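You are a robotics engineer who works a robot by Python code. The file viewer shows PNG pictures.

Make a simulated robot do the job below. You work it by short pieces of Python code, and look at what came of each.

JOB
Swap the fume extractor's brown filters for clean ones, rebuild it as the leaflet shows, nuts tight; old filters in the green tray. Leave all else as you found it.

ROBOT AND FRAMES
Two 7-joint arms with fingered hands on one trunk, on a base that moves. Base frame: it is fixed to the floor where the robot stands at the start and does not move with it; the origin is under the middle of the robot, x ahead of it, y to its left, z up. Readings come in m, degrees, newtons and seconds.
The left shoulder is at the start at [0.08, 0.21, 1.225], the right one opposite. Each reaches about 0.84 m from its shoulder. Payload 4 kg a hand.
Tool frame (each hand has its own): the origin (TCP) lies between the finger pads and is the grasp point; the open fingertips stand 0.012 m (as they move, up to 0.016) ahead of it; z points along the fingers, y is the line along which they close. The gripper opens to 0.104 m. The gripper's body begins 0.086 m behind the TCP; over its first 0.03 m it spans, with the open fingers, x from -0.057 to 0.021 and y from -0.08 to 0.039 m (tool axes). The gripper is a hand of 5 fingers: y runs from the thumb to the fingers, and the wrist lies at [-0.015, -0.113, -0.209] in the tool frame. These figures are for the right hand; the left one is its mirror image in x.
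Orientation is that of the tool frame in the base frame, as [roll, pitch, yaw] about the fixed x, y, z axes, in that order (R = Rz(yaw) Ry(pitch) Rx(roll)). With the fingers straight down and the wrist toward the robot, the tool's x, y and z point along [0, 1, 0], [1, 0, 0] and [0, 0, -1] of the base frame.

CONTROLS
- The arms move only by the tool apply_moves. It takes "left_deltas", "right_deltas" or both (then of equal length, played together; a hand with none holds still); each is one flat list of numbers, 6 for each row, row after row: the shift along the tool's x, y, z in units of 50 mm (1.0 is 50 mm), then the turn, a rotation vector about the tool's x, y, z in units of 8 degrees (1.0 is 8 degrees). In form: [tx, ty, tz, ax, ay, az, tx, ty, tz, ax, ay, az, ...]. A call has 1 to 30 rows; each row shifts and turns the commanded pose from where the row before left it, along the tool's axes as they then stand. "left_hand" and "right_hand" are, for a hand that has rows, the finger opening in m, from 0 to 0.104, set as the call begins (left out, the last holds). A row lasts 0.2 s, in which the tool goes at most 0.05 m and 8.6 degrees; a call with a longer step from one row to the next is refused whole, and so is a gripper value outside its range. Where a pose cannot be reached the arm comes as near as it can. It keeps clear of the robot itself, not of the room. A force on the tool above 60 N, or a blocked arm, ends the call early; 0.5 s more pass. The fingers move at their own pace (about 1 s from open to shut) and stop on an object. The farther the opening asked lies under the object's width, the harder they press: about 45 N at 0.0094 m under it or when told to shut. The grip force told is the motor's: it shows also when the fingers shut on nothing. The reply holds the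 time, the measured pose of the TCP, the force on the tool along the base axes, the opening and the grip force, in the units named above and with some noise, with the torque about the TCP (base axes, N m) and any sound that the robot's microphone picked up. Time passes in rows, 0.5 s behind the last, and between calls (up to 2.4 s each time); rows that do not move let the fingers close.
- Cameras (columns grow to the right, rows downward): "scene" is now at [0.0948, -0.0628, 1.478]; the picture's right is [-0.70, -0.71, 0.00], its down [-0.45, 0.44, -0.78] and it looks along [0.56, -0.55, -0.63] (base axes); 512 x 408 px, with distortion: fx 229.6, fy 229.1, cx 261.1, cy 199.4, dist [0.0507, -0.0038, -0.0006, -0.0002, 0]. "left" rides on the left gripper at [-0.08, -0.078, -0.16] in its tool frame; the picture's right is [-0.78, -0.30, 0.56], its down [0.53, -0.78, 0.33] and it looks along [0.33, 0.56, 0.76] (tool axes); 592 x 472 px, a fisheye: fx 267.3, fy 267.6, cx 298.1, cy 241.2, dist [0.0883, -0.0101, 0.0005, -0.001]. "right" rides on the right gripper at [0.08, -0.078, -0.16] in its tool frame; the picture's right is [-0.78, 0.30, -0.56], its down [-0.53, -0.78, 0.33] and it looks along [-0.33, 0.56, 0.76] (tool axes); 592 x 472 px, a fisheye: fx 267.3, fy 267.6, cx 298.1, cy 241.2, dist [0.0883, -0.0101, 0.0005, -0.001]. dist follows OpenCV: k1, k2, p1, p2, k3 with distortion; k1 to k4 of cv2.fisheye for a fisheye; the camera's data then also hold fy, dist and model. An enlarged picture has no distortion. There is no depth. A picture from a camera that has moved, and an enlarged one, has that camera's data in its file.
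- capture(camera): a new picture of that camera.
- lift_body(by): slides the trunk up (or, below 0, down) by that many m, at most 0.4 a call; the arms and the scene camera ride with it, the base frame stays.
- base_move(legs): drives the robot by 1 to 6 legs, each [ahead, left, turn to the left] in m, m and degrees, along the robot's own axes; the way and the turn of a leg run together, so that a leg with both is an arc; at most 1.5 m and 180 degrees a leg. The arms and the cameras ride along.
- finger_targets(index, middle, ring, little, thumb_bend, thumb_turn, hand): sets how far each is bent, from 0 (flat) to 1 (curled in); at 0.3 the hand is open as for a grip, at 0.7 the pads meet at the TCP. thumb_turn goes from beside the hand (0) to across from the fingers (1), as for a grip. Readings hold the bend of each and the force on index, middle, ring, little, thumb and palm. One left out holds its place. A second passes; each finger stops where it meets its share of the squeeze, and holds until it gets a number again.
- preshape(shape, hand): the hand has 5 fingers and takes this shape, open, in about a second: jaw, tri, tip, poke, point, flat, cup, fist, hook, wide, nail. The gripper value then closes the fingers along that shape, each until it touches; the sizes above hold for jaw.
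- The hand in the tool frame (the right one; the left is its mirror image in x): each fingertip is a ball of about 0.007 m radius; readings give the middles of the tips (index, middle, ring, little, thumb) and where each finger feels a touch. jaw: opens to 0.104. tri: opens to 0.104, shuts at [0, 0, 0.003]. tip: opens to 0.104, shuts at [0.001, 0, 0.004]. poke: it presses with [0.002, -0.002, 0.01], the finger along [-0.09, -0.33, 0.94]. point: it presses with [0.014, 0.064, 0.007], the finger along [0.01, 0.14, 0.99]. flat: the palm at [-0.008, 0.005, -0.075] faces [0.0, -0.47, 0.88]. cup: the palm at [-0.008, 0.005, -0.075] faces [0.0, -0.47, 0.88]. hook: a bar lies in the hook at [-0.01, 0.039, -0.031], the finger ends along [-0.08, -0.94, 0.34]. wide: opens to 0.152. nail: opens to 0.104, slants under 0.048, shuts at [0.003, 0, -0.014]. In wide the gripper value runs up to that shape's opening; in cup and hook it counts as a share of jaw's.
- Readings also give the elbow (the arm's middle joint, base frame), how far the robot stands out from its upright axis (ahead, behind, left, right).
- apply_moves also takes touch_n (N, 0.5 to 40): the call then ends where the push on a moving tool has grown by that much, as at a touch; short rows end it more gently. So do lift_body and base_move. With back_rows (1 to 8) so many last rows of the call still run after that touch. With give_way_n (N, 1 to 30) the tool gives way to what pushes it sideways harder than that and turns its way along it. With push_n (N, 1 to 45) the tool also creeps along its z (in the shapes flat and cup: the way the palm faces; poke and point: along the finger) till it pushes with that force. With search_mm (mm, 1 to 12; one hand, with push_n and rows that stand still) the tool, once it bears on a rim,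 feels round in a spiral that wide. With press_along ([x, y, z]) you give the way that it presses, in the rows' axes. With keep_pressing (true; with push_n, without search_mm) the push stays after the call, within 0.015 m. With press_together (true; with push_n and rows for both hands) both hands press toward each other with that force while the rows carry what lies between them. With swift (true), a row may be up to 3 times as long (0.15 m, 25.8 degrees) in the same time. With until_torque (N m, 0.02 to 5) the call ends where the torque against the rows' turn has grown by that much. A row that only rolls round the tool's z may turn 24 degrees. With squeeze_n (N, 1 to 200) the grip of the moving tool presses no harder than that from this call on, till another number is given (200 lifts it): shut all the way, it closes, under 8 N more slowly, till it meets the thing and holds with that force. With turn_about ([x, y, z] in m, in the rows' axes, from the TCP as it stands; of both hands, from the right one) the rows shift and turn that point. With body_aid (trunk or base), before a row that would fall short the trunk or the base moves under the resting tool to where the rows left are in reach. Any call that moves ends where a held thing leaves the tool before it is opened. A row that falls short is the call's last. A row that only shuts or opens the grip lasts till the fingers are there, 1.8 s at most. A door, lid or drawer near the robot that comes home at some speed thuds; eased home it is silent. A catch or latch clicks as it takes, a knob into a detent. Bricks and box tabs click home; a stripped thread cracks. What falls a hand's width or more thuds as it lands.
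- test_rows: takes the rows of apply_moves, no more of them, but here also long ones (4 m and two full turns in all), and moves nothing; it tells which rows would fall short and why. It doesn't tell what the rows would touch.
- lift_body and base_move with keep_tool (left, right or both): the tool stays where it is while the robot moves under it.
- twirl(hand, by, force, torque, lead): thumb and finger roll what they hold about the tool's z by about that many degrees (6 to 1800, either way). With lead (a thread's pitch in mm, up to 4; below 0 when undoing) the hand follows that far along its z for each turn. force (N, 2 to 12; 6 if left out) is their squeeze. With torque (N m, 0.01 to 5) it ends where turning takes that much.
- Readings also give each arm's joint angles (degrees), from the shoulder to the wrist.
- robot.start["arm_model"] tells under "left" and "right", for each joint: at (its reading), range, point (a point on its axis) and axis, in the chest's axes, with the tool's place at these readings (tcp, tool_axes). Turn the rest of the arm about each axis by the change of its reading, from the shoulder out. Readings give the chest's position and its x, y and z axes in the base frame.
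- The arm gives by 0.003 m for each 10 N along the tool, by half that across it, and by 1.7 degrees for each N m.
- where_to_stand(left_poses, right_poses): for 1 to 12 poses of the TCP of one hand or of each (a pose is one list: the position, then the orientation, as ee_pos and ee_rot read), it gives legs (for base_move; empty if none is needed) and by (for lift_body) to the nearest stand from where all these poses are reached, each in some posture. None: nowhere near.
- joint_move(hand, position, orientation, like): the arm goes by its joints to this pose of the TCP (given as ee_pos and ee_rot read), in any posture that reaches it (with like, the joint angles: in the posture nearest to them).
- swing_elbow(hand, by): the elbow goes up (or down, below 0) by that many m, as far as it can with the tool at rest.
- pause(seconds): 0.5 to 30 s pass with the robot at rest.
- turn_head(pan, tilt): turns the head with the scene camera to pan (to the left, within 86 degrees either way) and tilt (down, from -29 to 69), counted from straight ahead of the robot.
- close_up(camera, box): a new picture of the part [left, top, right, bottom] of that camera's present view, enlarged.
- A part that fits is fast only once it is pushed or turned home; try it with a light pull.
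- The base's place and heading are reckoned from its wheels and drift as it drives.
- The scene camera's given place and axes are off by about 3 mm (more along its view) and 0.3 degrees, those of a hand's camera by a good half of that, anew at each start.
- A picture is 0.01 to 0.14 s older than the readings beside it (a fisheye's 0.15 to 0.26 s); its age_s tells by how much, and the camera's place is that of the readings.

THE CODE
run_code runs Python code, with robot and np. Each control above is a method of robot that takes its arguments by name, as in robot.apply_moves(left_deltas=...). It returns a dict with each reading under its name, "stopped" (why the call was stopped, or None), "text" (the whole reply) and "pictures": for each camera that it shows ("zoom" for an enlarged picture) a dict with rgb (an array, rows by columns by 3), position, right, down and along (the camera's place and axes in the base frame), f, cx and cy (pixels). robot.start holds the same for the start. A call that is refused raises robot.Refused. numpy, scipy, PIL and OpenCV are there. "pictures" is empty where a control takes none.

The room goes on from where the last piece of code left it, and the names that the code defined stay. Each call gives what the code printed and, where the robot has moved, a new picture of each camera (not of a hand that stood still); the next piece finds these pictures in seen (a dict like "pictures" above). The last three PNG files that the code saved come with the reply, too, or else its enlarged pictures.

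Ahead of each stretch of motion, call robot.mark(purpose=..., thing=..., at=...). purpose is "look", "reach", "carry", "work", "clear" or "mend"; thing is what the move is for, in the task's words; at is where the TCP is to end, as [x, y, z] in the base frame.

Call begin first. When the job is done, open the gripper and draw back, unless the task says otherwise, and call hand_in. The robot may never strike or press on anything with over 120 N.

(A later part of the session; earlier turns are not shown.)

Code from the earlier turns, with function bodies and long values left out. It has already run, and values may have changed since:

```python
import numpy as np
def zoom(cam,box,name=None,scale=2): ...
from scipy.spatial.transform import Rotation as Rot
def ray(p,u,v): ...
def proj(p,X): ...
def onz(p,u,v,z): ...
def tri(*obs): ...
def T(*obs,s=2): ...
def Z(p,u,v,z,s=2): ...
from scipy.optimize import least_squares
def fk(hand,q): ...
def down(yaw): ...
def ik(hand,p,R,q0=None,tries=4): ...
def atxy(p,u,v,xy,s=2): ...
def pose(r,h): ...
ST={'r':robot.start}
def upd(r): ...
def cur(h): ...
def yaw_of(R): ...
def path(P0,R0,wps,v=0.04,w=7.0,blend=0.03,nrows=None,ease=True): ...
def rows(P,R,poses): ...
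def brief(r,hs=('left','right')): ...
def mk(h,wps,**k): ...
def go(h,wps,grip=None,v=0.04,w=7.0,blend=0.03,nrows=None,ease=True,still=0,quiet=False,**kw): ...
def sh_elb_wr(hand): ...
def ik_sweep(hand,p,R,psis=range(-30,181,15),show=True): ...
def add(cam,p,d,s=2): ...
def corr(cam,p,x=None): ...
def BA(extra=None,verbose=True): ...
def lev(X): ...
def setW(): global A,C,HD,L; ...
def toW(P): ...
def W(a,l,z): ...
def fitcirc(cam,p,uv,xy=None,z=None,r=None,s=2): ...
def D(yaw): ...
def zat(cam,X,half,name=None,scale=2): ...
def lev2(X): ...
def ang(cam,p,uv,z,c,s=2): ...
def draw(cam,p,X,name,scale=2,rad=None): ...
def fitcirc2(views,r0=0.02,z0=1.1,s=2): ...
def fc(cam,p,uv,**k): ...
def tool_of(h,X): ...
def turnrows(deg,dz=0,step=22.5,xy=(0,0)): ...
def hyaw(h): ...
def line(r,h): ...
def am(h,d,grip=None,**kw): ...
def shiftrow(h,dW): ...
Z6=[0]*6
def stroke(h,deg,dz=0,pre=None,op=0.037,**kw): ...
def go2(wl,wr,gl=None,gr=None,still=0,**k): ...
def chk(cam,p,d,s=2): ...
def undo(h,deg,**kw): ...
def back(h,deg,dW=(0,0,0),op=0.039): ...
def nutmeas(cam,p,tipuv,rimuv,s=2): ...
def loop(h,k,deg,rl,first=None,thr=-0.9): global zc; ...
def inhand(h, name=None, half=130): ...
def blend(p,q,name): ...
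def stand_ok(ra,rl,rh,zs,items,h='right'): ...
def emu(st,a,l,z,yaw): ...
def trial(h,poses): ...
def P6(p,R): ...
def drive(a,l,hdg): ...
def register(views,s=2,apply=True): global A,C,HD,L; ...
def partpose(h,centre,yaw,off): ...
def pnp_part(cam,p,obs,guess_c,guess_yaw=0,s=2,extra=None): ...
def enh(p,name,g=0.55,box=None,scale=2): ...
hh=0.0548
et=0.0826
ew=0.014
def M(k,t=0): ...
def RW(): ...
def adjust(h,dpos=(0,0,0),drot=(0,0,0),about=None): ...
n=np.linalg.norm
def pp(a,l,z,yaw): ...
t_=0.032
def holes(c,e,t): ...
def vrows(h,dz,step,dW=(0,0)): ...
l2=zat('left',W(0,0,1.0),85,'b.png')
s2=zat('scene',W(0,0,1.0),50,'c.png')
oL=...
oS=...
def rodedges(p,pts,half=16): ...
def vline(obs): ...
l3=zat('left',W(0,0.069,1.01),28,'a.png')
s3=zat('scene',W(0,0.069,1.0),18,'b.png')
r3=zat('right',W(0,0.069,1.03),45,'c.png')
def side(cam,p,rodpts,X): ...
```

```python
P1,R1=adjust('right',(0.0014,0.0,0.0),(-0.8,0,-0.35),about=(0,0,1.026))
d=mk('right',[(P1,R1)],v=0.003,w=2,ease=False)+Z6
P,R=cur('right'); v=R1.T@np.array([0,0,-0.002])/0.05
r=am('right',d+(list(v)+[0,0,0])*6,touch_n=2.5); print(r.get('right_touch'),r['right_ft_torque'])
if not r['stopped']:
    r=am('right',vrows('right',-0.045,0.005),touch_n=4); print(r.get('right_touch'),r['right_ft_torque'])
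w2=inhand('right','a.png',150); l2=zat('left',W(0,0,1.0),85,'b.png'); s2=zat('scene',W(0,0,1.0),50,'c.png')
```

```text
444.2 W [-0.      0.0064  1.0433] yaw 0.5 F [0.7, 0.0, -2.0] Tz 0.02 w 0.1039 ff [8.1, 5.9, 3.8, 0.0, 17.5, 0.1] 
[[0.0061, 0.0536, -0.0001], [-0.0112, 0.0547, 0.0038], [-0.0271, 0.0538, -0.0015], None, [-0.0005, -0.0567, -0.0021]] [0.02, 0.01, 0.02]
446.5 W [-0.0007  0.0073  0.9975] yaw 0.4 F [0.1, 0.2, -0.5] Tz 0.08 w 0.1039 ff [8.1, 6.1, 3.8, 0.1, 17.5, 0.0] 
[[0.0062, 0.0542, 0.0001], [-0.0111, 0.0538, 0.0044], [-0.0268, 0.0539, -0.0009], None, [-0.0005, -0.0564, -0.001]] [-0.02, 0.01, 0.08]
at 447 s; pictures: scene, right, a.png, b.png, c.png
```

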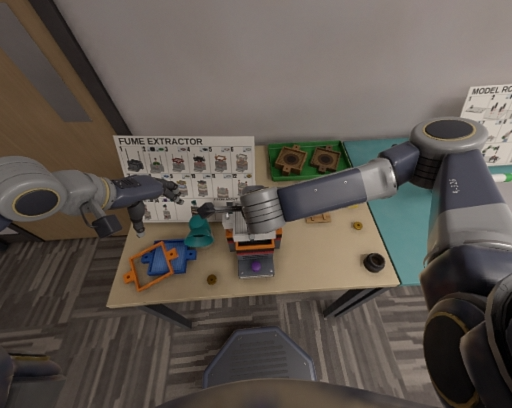

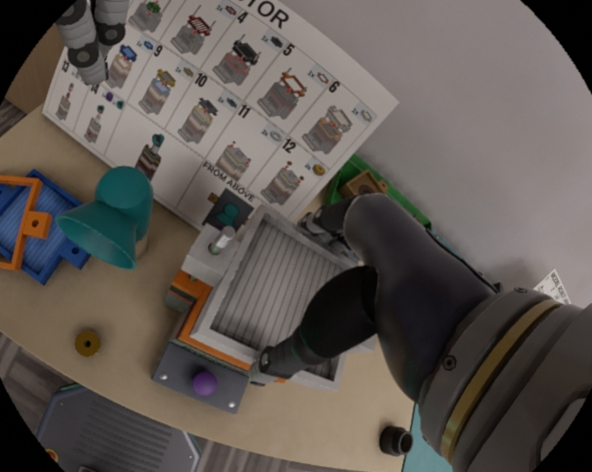

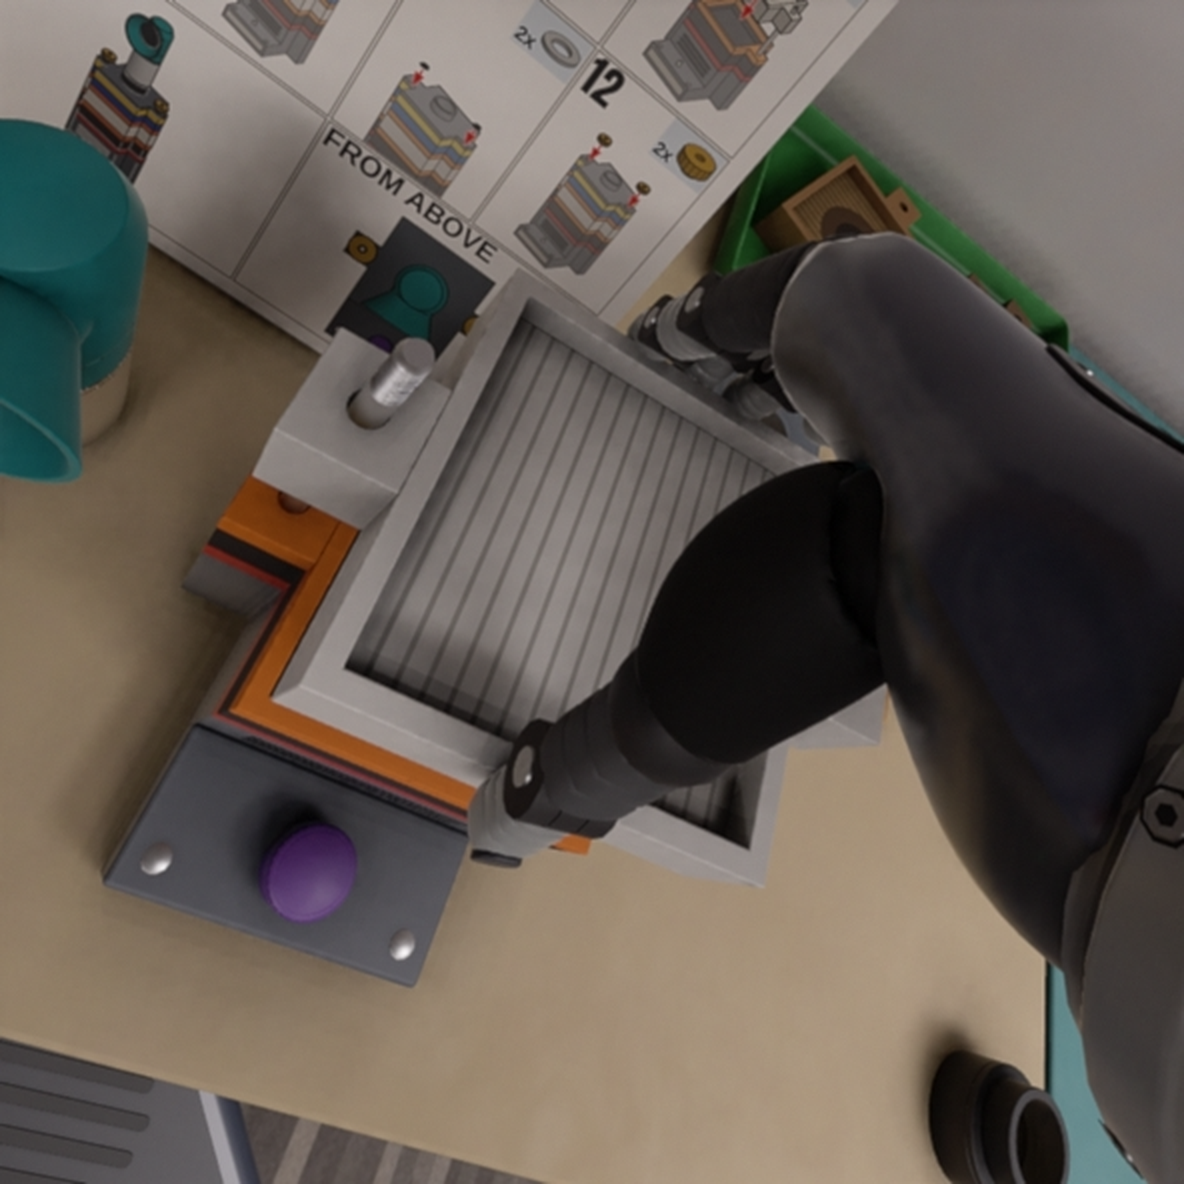

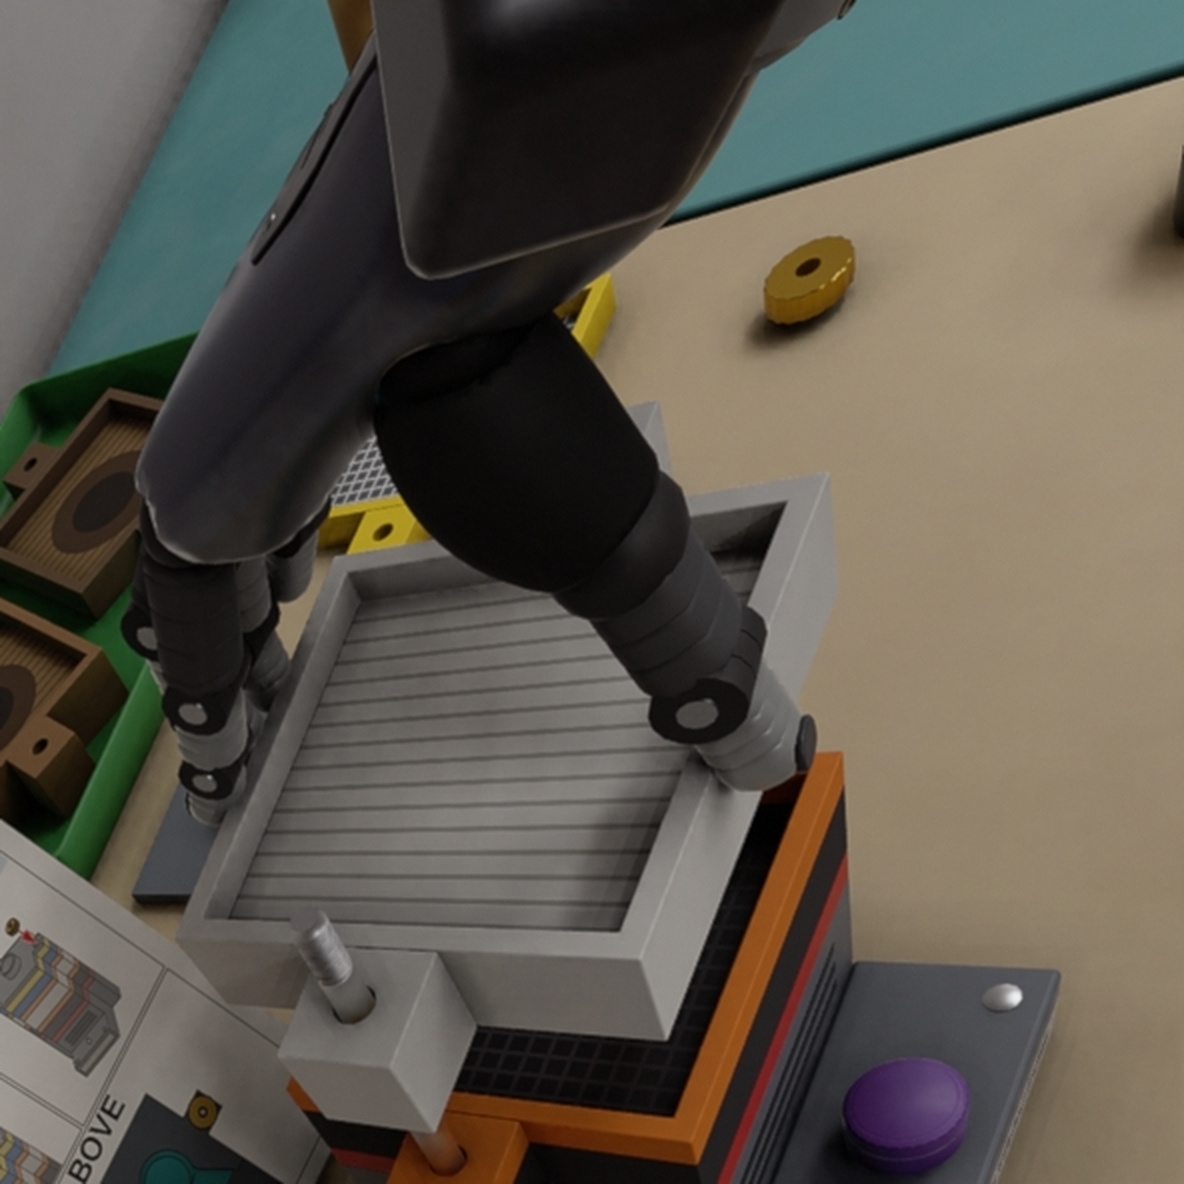

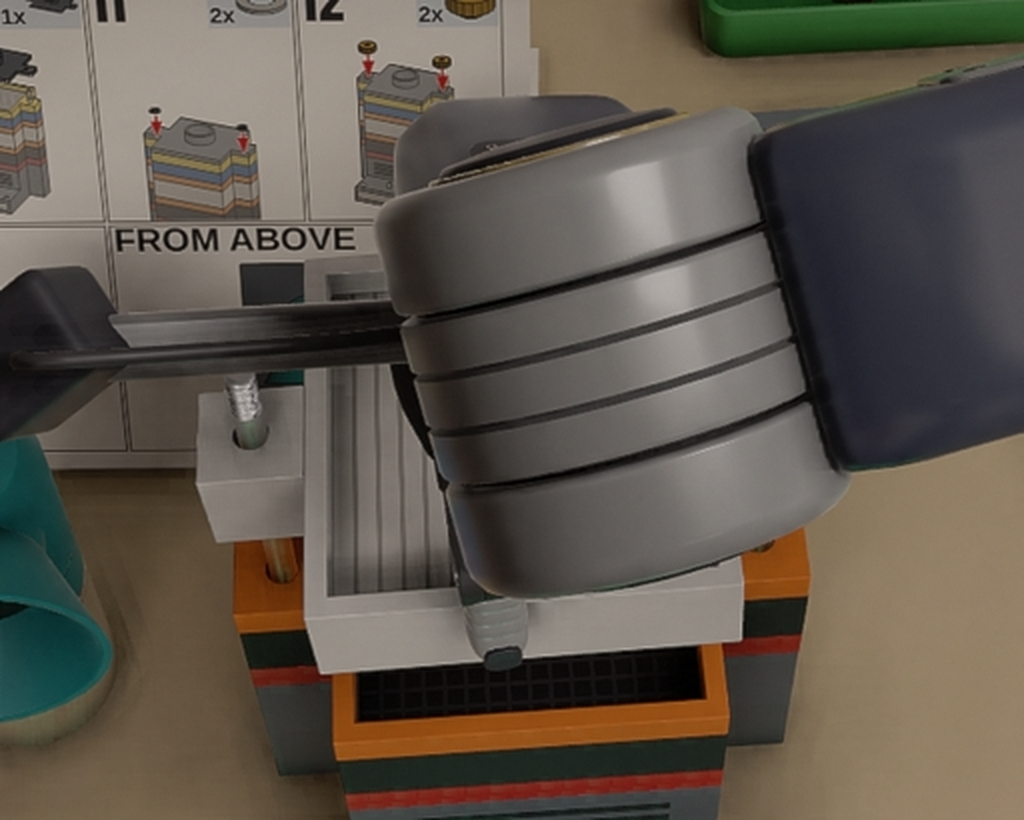

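```python
r=am('right',vrows('right',-0.055,0.005,(0,-0.0008)),touch_n=4); print(r.get('right_touch'),r['right_ft_torque'])
l2=zat('left',W(0,0,0.95),75,'b.png')
o1=zat('left',W(-0.05,0.32,0.82),75,'a.png'); o2=zat('scene',W(-0.05,0.31,0.82),45,'c.png')
```

```text
449.3 W [0.0016 0.0059 0.9519] yaw 0.3 F [0.0, 0.7, 3.0] Tz -0.01 w 0.1013 ff [15.2, 5.0, 1.3, 0.0, 19.8, 0.0] ["stopped in row 11 (right hand): the force on the tool changed by as much as was asked; the commanded pose now lies on the row's line, as far along as the tool got"]
[[0.0065, 0.0539, 0.0009], [-0.0112, 0.0529, 0.0043], [-0.0263, 0.0527, -0.0001], None, [0.0001, -0.0559, 0.0006]] [0.03, -0.08, -0.01]
at 449 s; pictures: scene, right, b.png, a.png, c.png
```

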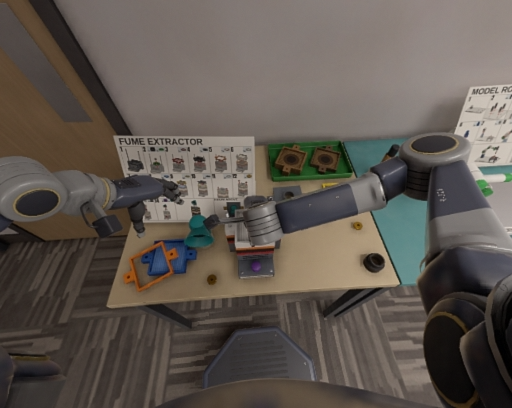

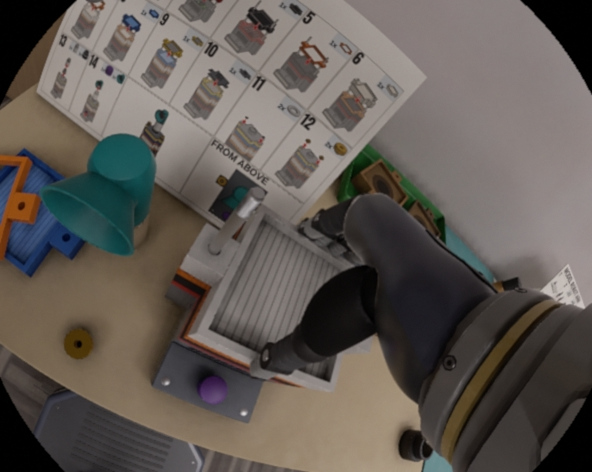

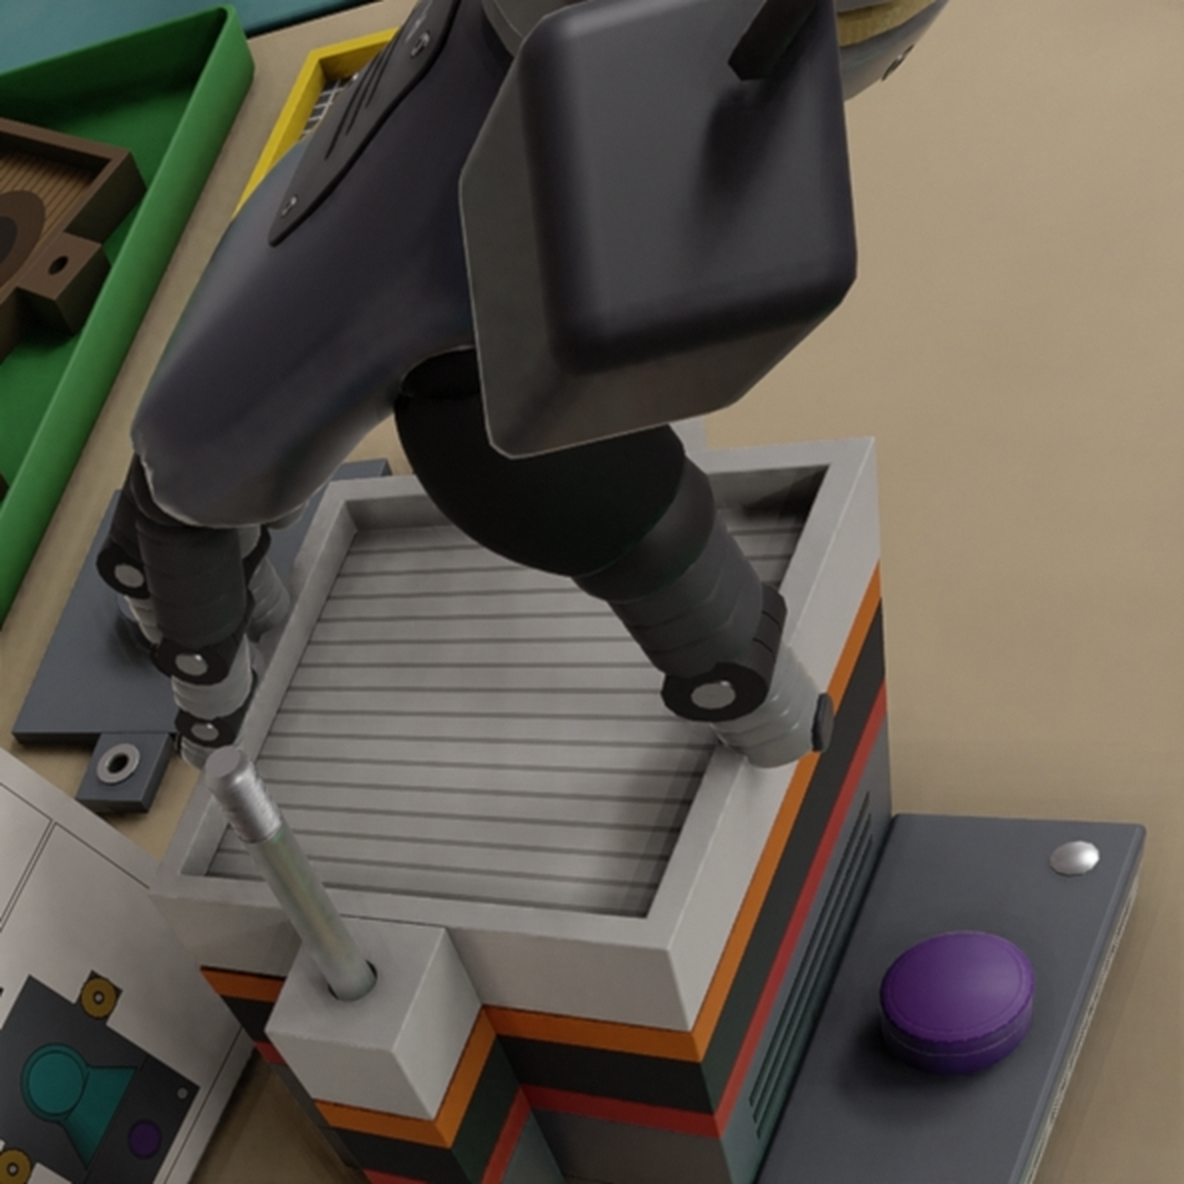

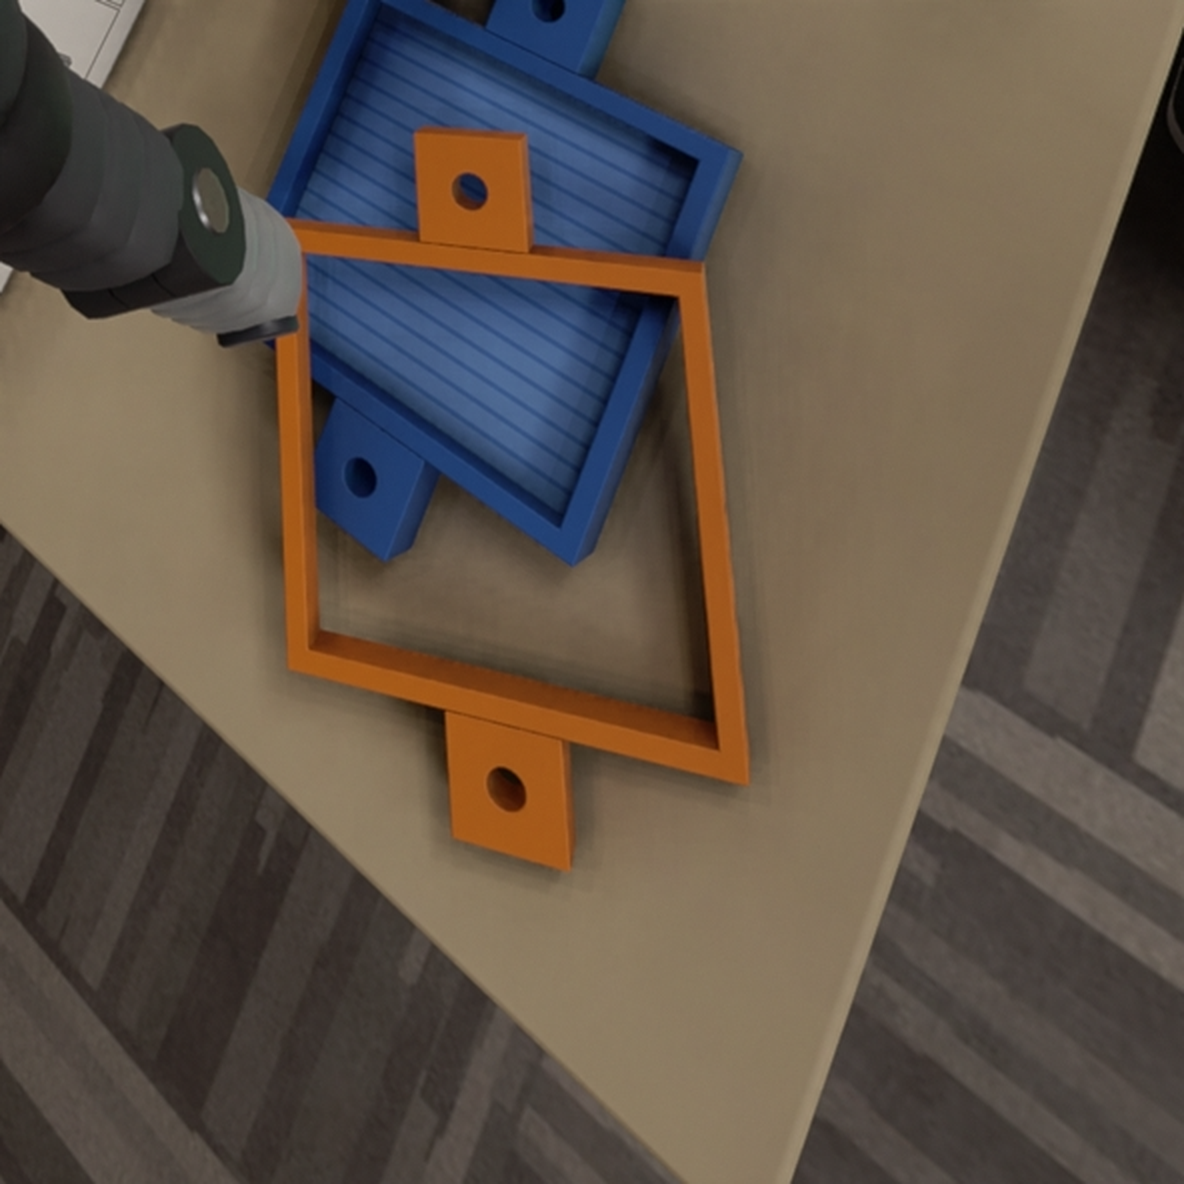

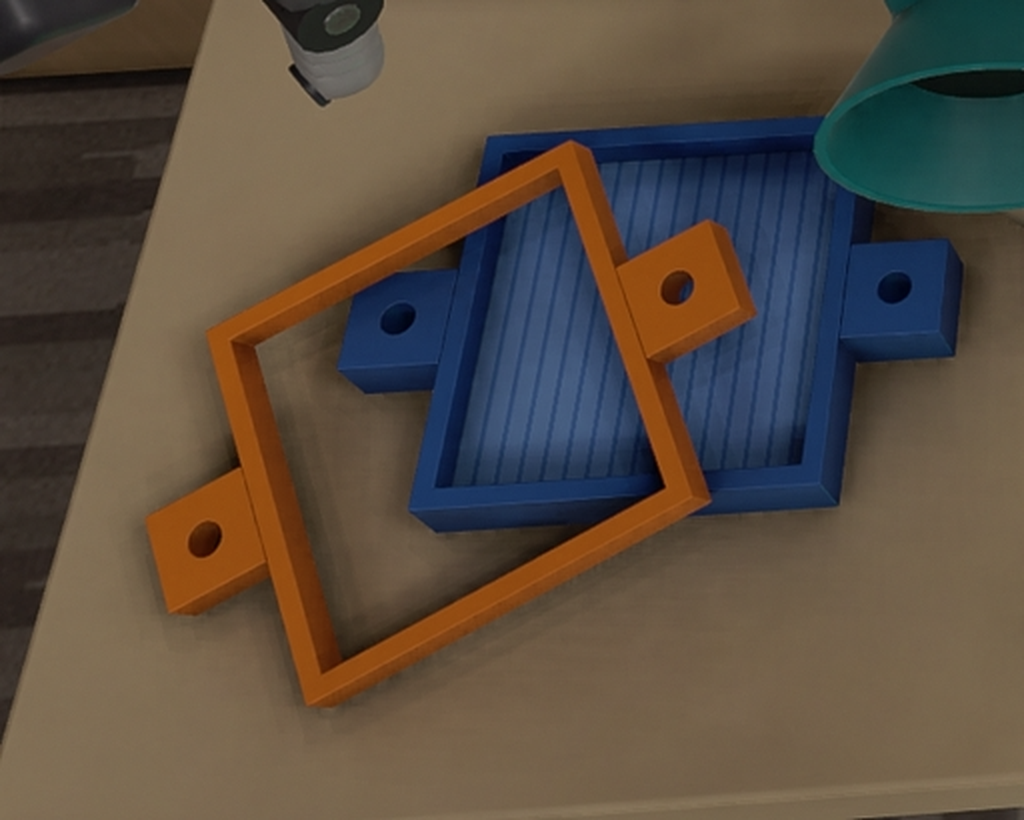

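```python
gL=[(M(k),uv) for k,uv in dict(hL=(506,788),hR=(470,191),FL=(749,785),FR=(703,263),BL=(288,668),eLF=(571,871),eLB=(452,837),iLF=(563,739),iLB=(445,709),eRF=(524,134),eRB=(414,132),iRF=(529,252),iRB=(420,243)).items()]
gS=[(M(k),uv) for k,uv in dict(hL=(205,539),hR=(677,288),FL=(308,705),FR=(697,495),BL=(207,333),BR=(574,141),eLF=(168,611),eLB=(146,518),iLF=(266,563),iLB=(241,467),eRF=(741,311),eRB=(711,220),iRF=(646,359),iRB=(616,267)).items()]
for nm,res in [('L',pnp_part('left',o1,gL,(-0.05,0.32,0.82),20)),('S',pnp_part('scene',o2,gS,(-0.05,0.32,0.82),20)),('LS',pnp_part('left',o1,gL,(-0.05,0.32,0.82),20,extra=[('scene',o2,gS)]))]:
    print(nm,res[:2],res[2].max())
GAS=res
Rm=Rot.from_euler('xyz',res[1],degrees=True).as_matrix()
for k in ['FL','FR','BL','BR','eLF','eLB','eRF']: print(k,np.round(res[0]+Rm@np.array(M(k,0.012)),4))
bL=[(M(k),uv) for k,uv in dict(hL=(360,477),hR=(548,8),FL=(574,566),FR=(730,149),eLF=(386,561),iLF=(425,459)).items()]
bS=[(M(k),uv) for k,uv in dict(hL=(398,319),hR=(894,287),FL=(411,511),FR=(821,484),BL=(486,137),eLF=(337,369),eRF=(940,331),eRB=(947,239)).items()]
BLU=pnp_part('left',o1,bL,(-0.025,0.27,0.82),0,extra=[('scene',o2,bS)]); print(BLU)
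```

```text
L (array([-0.0524,  0.3213,  0.8299]), array([-9.8706, -7.9902, 24.5833])) 1.34
S (array([-0.0531,  0.3223,  0.8261]), array([-9.9103, -6.7852, 24.5824])) 0.74
LS (array([-0.052 ,  0.3227,  0.825 ]), array([-9.2552, -7.3094, 24.7121])) 2.07
FL [-0.1208  0.3484  0.7976]
FR [-0.0776  0.2492  0.8151]
BL [-0.022   0.3939  0.8115]
BR [0.0211 0.2947 0.829 ]
eLF [-0.095   0.3905  0.7983]
eLB [-0.0698  0.4021  0.8019]
eRF [-0.0299  0.241   0.8247]
(array([-0.0199,  0.2767,  0.8149]), array([ 1.0269, -0.273 ,  0.5827]), array([0.85, 0.72, 0.25, 0.88, 0.76, 0.95, 0.67, 0.3 , 0.83, 0.65, 0.69,
       0.32, 0.19, 0.47]))
at 449 s; pictures: none, as the robot has not moved
```

```python
def partR(e): return RW()@Rot.from_euler('xyz',e,degrees=True).as_matrix()
TOOL=RW().T@D(0)   # tool axes in part axes
def wallgrip(c,e,depth=0.001,up=0.0):
    Rp=partR(e); return (W(*c)+Rp@np.array([0.052,0,-depth+up]),Rp@TOOL)
gc=np.array([-0.0528,0.3218,0.8277]); ge=np.array([-9.7,-7.4,24.6])
robot.mark(purpose='clear',thing='white filter',at=W(0.07,-0.24,1.02).tolist())
r=am('right',Z6*2,0.122)
P,R=cur('right')
r=go('right',[(P+[0,0,0.10],D(0)),(P+[0,0,0.11],D(0))],v=0.03,ease=False,quiet=True)
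robot.mark(purpose='mend',thing='orange gasket',at=wallgrip(gc,ge)[0].tolist())
r=upd(robot.preshape(shape='tri',hand='left'))
pre=wallgrip(gc,ge,up=0.045)
r=go2([(W(-0.02,0.30,0.99),D(0)),pre],[(W(0.03,-0.13,1.07),D(25)),(W(0.07,-0.24,1.02),D(50))],gl=0.024,v=0.035)
print(r['left_fingertips'])
o1=zat('left',W(*gc),125,'a.png'); o2=zat('scene',W(-0.03,0.31,0.83),45,'b.png'); k1=zat('right',W(0,0,0.98),75,'c.png')
```

```text
451.3 W [0.0015 0.0056 0.9518] yaw 0.4 F [0.2, -0.2, 0.3] Tz 0.02 w 0.1203 ff [0.0, 0.0, 0.1, 0.0, 0.0, 0.1] 
t 457.8 stopped: None
  left pos [ 0.6496 -0.2446  0.8776] ('W', array([-0.0138,  0.3486,  0.8776])) rot [172.4, 9.5, 95.1] F [-0.2, -0.9, -1.2] T [-0.01, -0.03, 0.03] w 0.0249 g 0.1 ff [0.1, 0.0, 0.0, 0.0, 0.0, 0.0] q [103.2, 55.2, -125.8, 107.9, 4.7, -41.3, 71.8]
  right pos [ 0.5456 -0.8281  1.0197] ('W', array([ 0.0705, -0.238 ,  1.0197])) rot [180.0, -0.1, 121.7] F [-0.2, 0.1, 0.5] T [0.01, -0.02, 0.0] w 0.1203 g 0.1 ff [0.0, 0.0, 0.0, 0.0, 0.1, 0.1] q [69.8, 83.6, -98.7, 94.6, 101.2, -48.6, -30.9]
  note: left joints allow a turn about the tool's z of: [330.0, -100.0] | right joints allow a turn about the tool's z of: [180.0, -150.0]
[[-0.0073, 0.0193, 0.0035], [0.0086, 0.0188, 0.0037], [0.0252, -0.0071, -0.0554], [0.037, -0.0079, -0.0606], [-0.0001, -0.02, 0.0029]]
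at 458 s; pictures: scene, right, left, a.png, b.png, c.png
```

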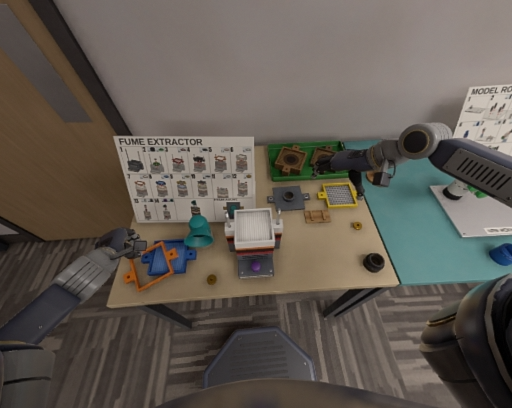

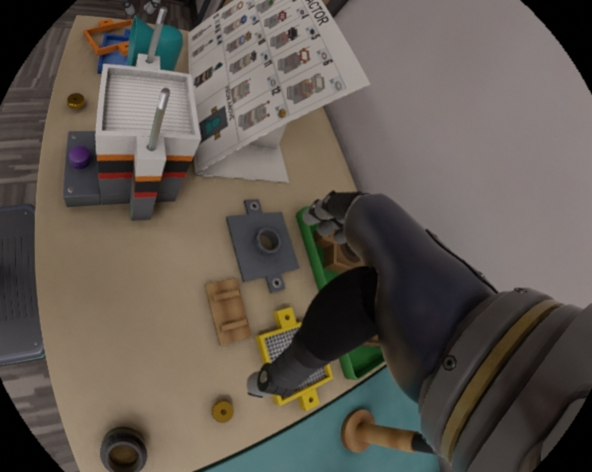

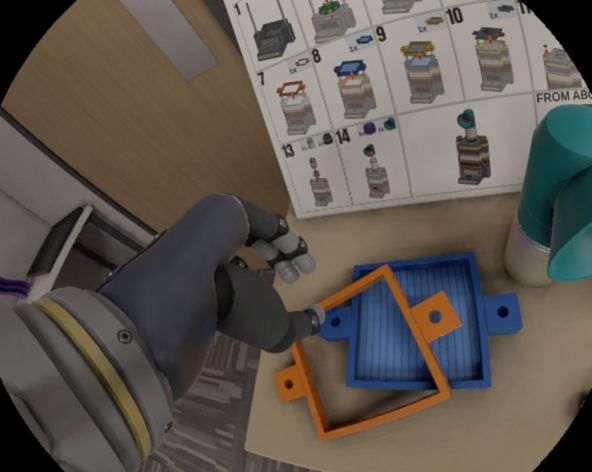

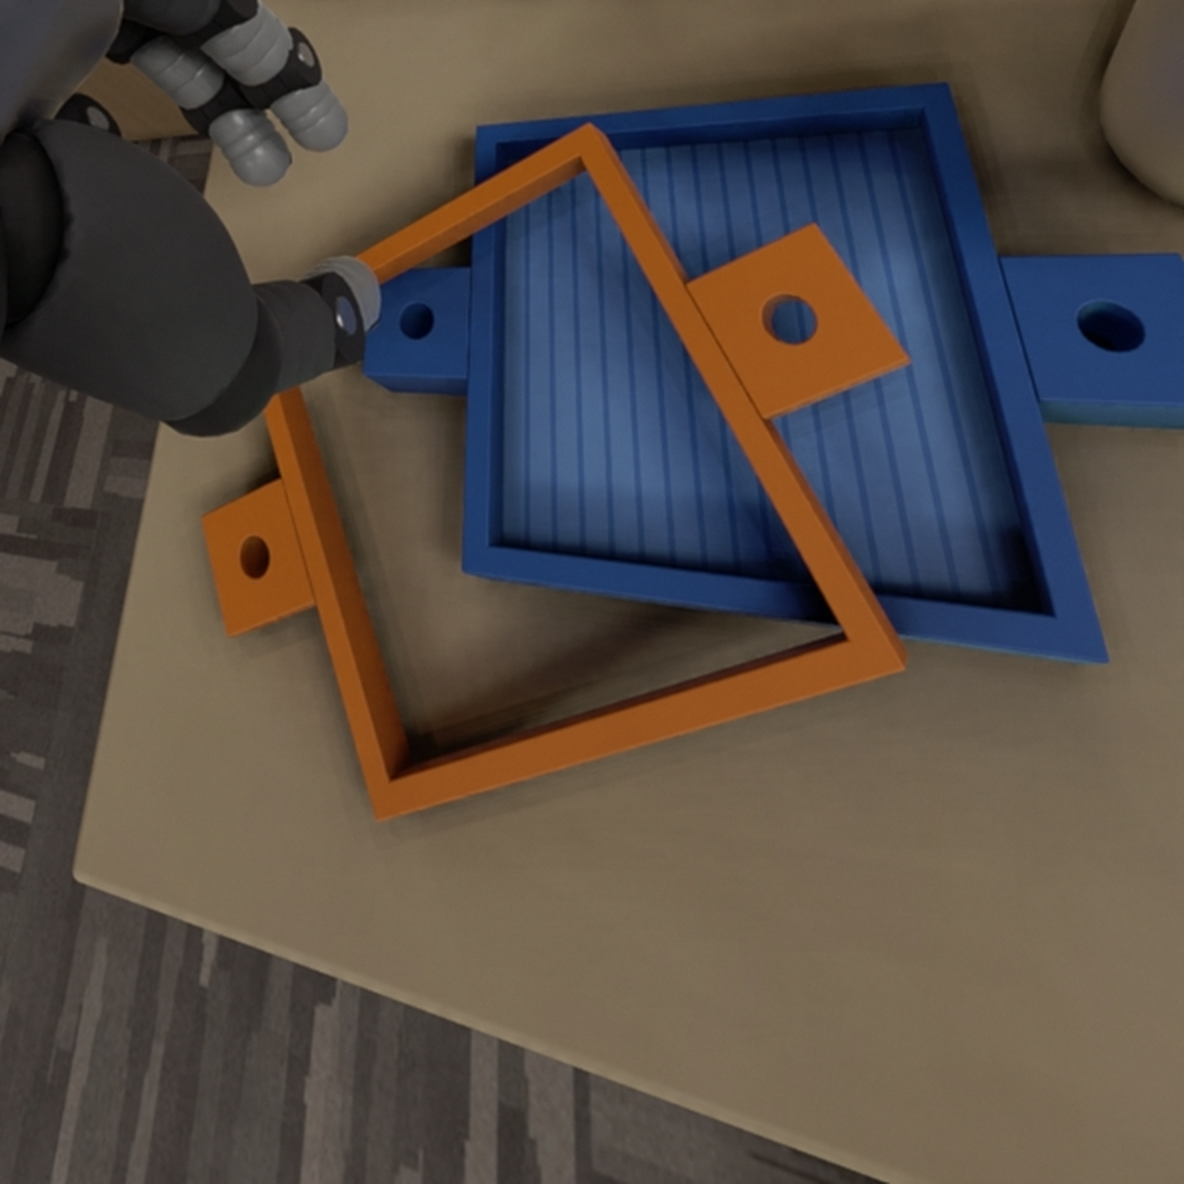

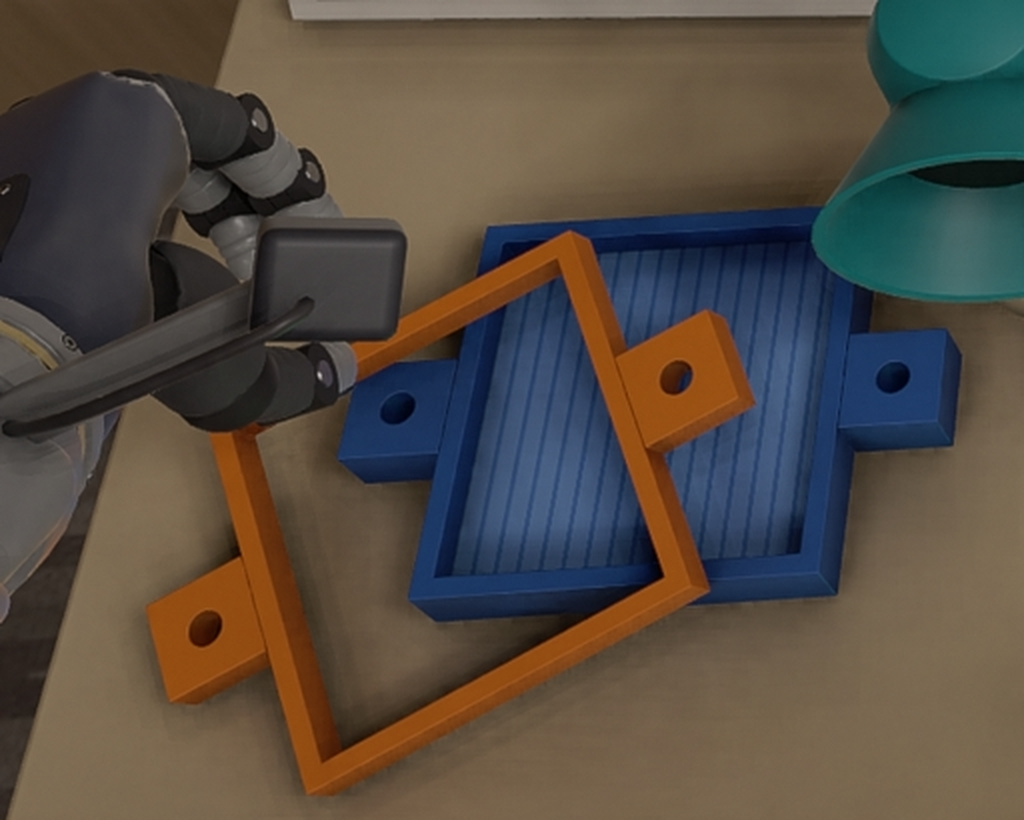

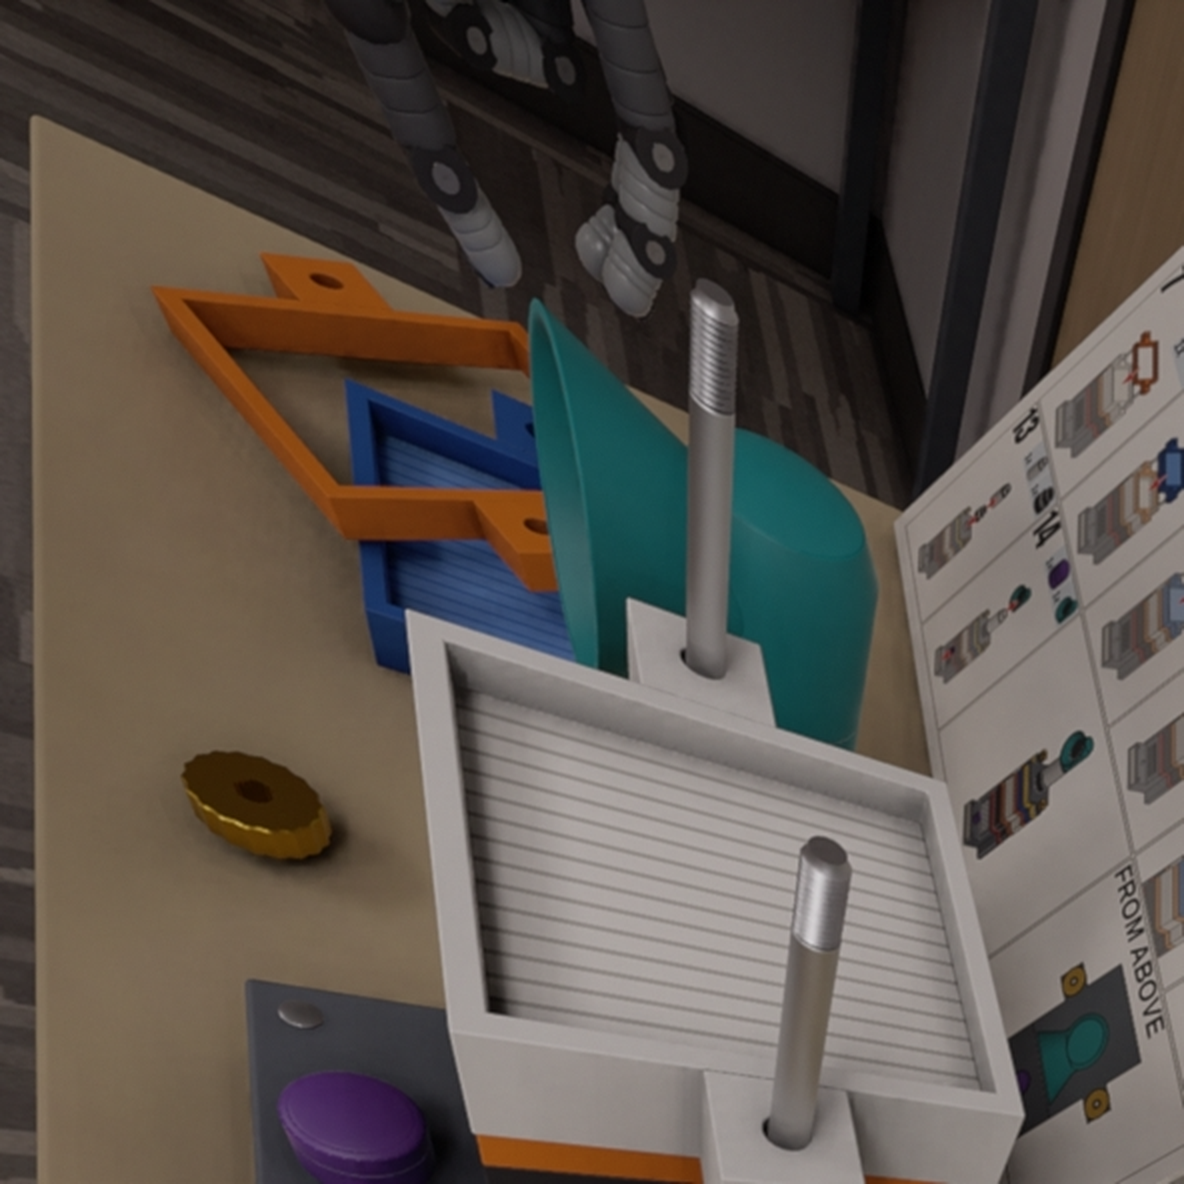

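```python
gL=[(M(k),uv) for k,uv in dict(hL=(255,556),hR=(790,319),FL=(379,820),FR=(905,668),BR=(589,123),eLF=(230,637),eLB=(201,519),iLF=(315,604),iLB=(281,477),eRF=(910,360),eRB=(814,222),iRF=(766,418),iRB=(687,285)).items()]
res=pnp_part('left',o1,gL,gc,24); print(res); GAS=res
Rm=Rot.from_euler('xyz',res[1],degrees=True).as_matrix()
for k in ['FL','FR','BL','BR','eLF','eLB','eRF']: print(k,np.round(res[0]+Rm@np.array(M(k,0.012)),4))
bL=[(M(k),uv) for k,uv in dict(hL=(417,321),hR=(1111,326),FL=(463,571),FR=(1108,661),BL=(477,127),BR=(947,83),eLF=(364,374)).items()]
BLU=pnp_part('left',o1,bL,(-0.025,0.27,0.82),0); print(BLU)
s4=zat('scene',W(0,0,0.98),45,'a.png')
```

```text
(array([-0.0537,  0.3211,  0.8292]), array([-10.4349,  -8.0716,  24.5392]), array([0.27, 0.04, 0.21, 0.41, 0.3 , 0.47, 0.64, 0.62, 0.24, 0.03, 0.06,
       0.61, 0.48]))
FL [-0.1218  0.3469  0.8   ]
FR [-0.0796  0.2477  0.8197]
BL [-0.0231  0.392   0.8154]
BR [0.0192 0.2928 0.8351]
eLF [-0.0958  0.3888  0.8008]
eLB [-0.0705  0.4004  0.8047]
eRF [-0.0321  0.2393  0.8304]
(array([-0.022 ,  0.2749,  0.82  ]), array([-0.1442,  0.3941,  0.2184]), array([0.21, 0.32, 0.16, 0.15, 0.1 , 0.11, 0.18]))
at 458 s; pictures: a.png
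```

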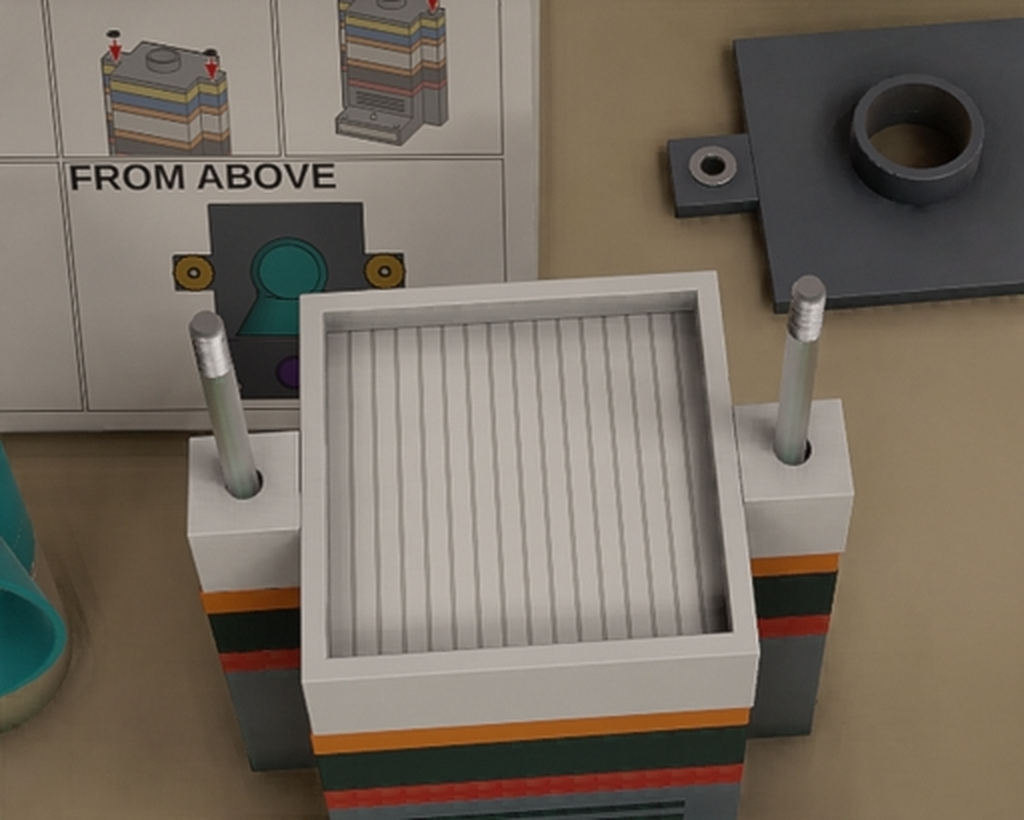

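```python
qs=corr('scene',s4); qr=corr('right',k1)
for nm,o in dict(L=[(qs,206,323),(qr,713,291)],R=[(qs,809,287),(qr,824,852)]).items():
    x=T(*o); print(nm,toW(x[0])*1000,x[1])
G=wallgrip(GAS[0],GAS[1],0.0015); Gu=wallgrip(GAS[0],GAS[1],0.0015,0.015)
robot.mark(purpose='mend',thing='orange gasket',at=G[0].tolist())
r=go('left',[Gu],v=0.015,ease=False,quiet=True)
r=go('left',[G],v=0.005,ease=False,touch_n=2.5); print(toW(G[0]))
r=am('left',Z6*2,0.0,squeeze_n=14); print(r['left_grasp_force'],r.get('left_touch'),r['left_fingertips'])
o1=zat('left',W(*gc),150,'a.png')
```

```text
L [  -2.1708   68.5941 1026.2446] [0.0009, 0.0009]
R [  -1.1781  -68.909  1026.2157] [0.0013, 0.0013]
t 459.6 stopped: None
  left pos [ 0.6534 -0.2518  0.8358] ('W', array([-0.008 ,  0.343 ,  0.8358])) rot [172.0, 10.2, 94.3] F [0.4, 0.3, -0.7] T [-0.01, 0.02, 0.03] w 0.0249 g 0.2 ff [0.1, 0.0, 0.1, 0.0, 0.0, 0.1] q [99.3, 53.7, -129.9, 100.2, -4.2, -35.8, 82.1]
  note: left joints allow a turn about the tool's z of: [320.0, -150.0]
[-0.0066  0.3423  0.8351]
461.7 W [-0.0079  0.3432  0.836 ] yaw 24.0 F [0.1, 0.1, 0.2] Tz 0.02 w 0.0035 ff [5.8, 5.7, 0.0, 0.0, 11.5, 0.0] 
14.3 [[-0.0092, 0.0011, 0.0041], [0.0087, 0.0007, 0.0041], None, None, [-0.0006, -0.0055, 0.0022]] [[-0.0088, 0.0055, 0.0038], [0.0091, 0.0059, 0.0043], [0.0237, -0.0069, -0.0619], [0.0362, -0.0076, -0.0674], [-0.0002, -0.01, 0.0024]]
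at 462 s; pictures: scene, left, a.png
```

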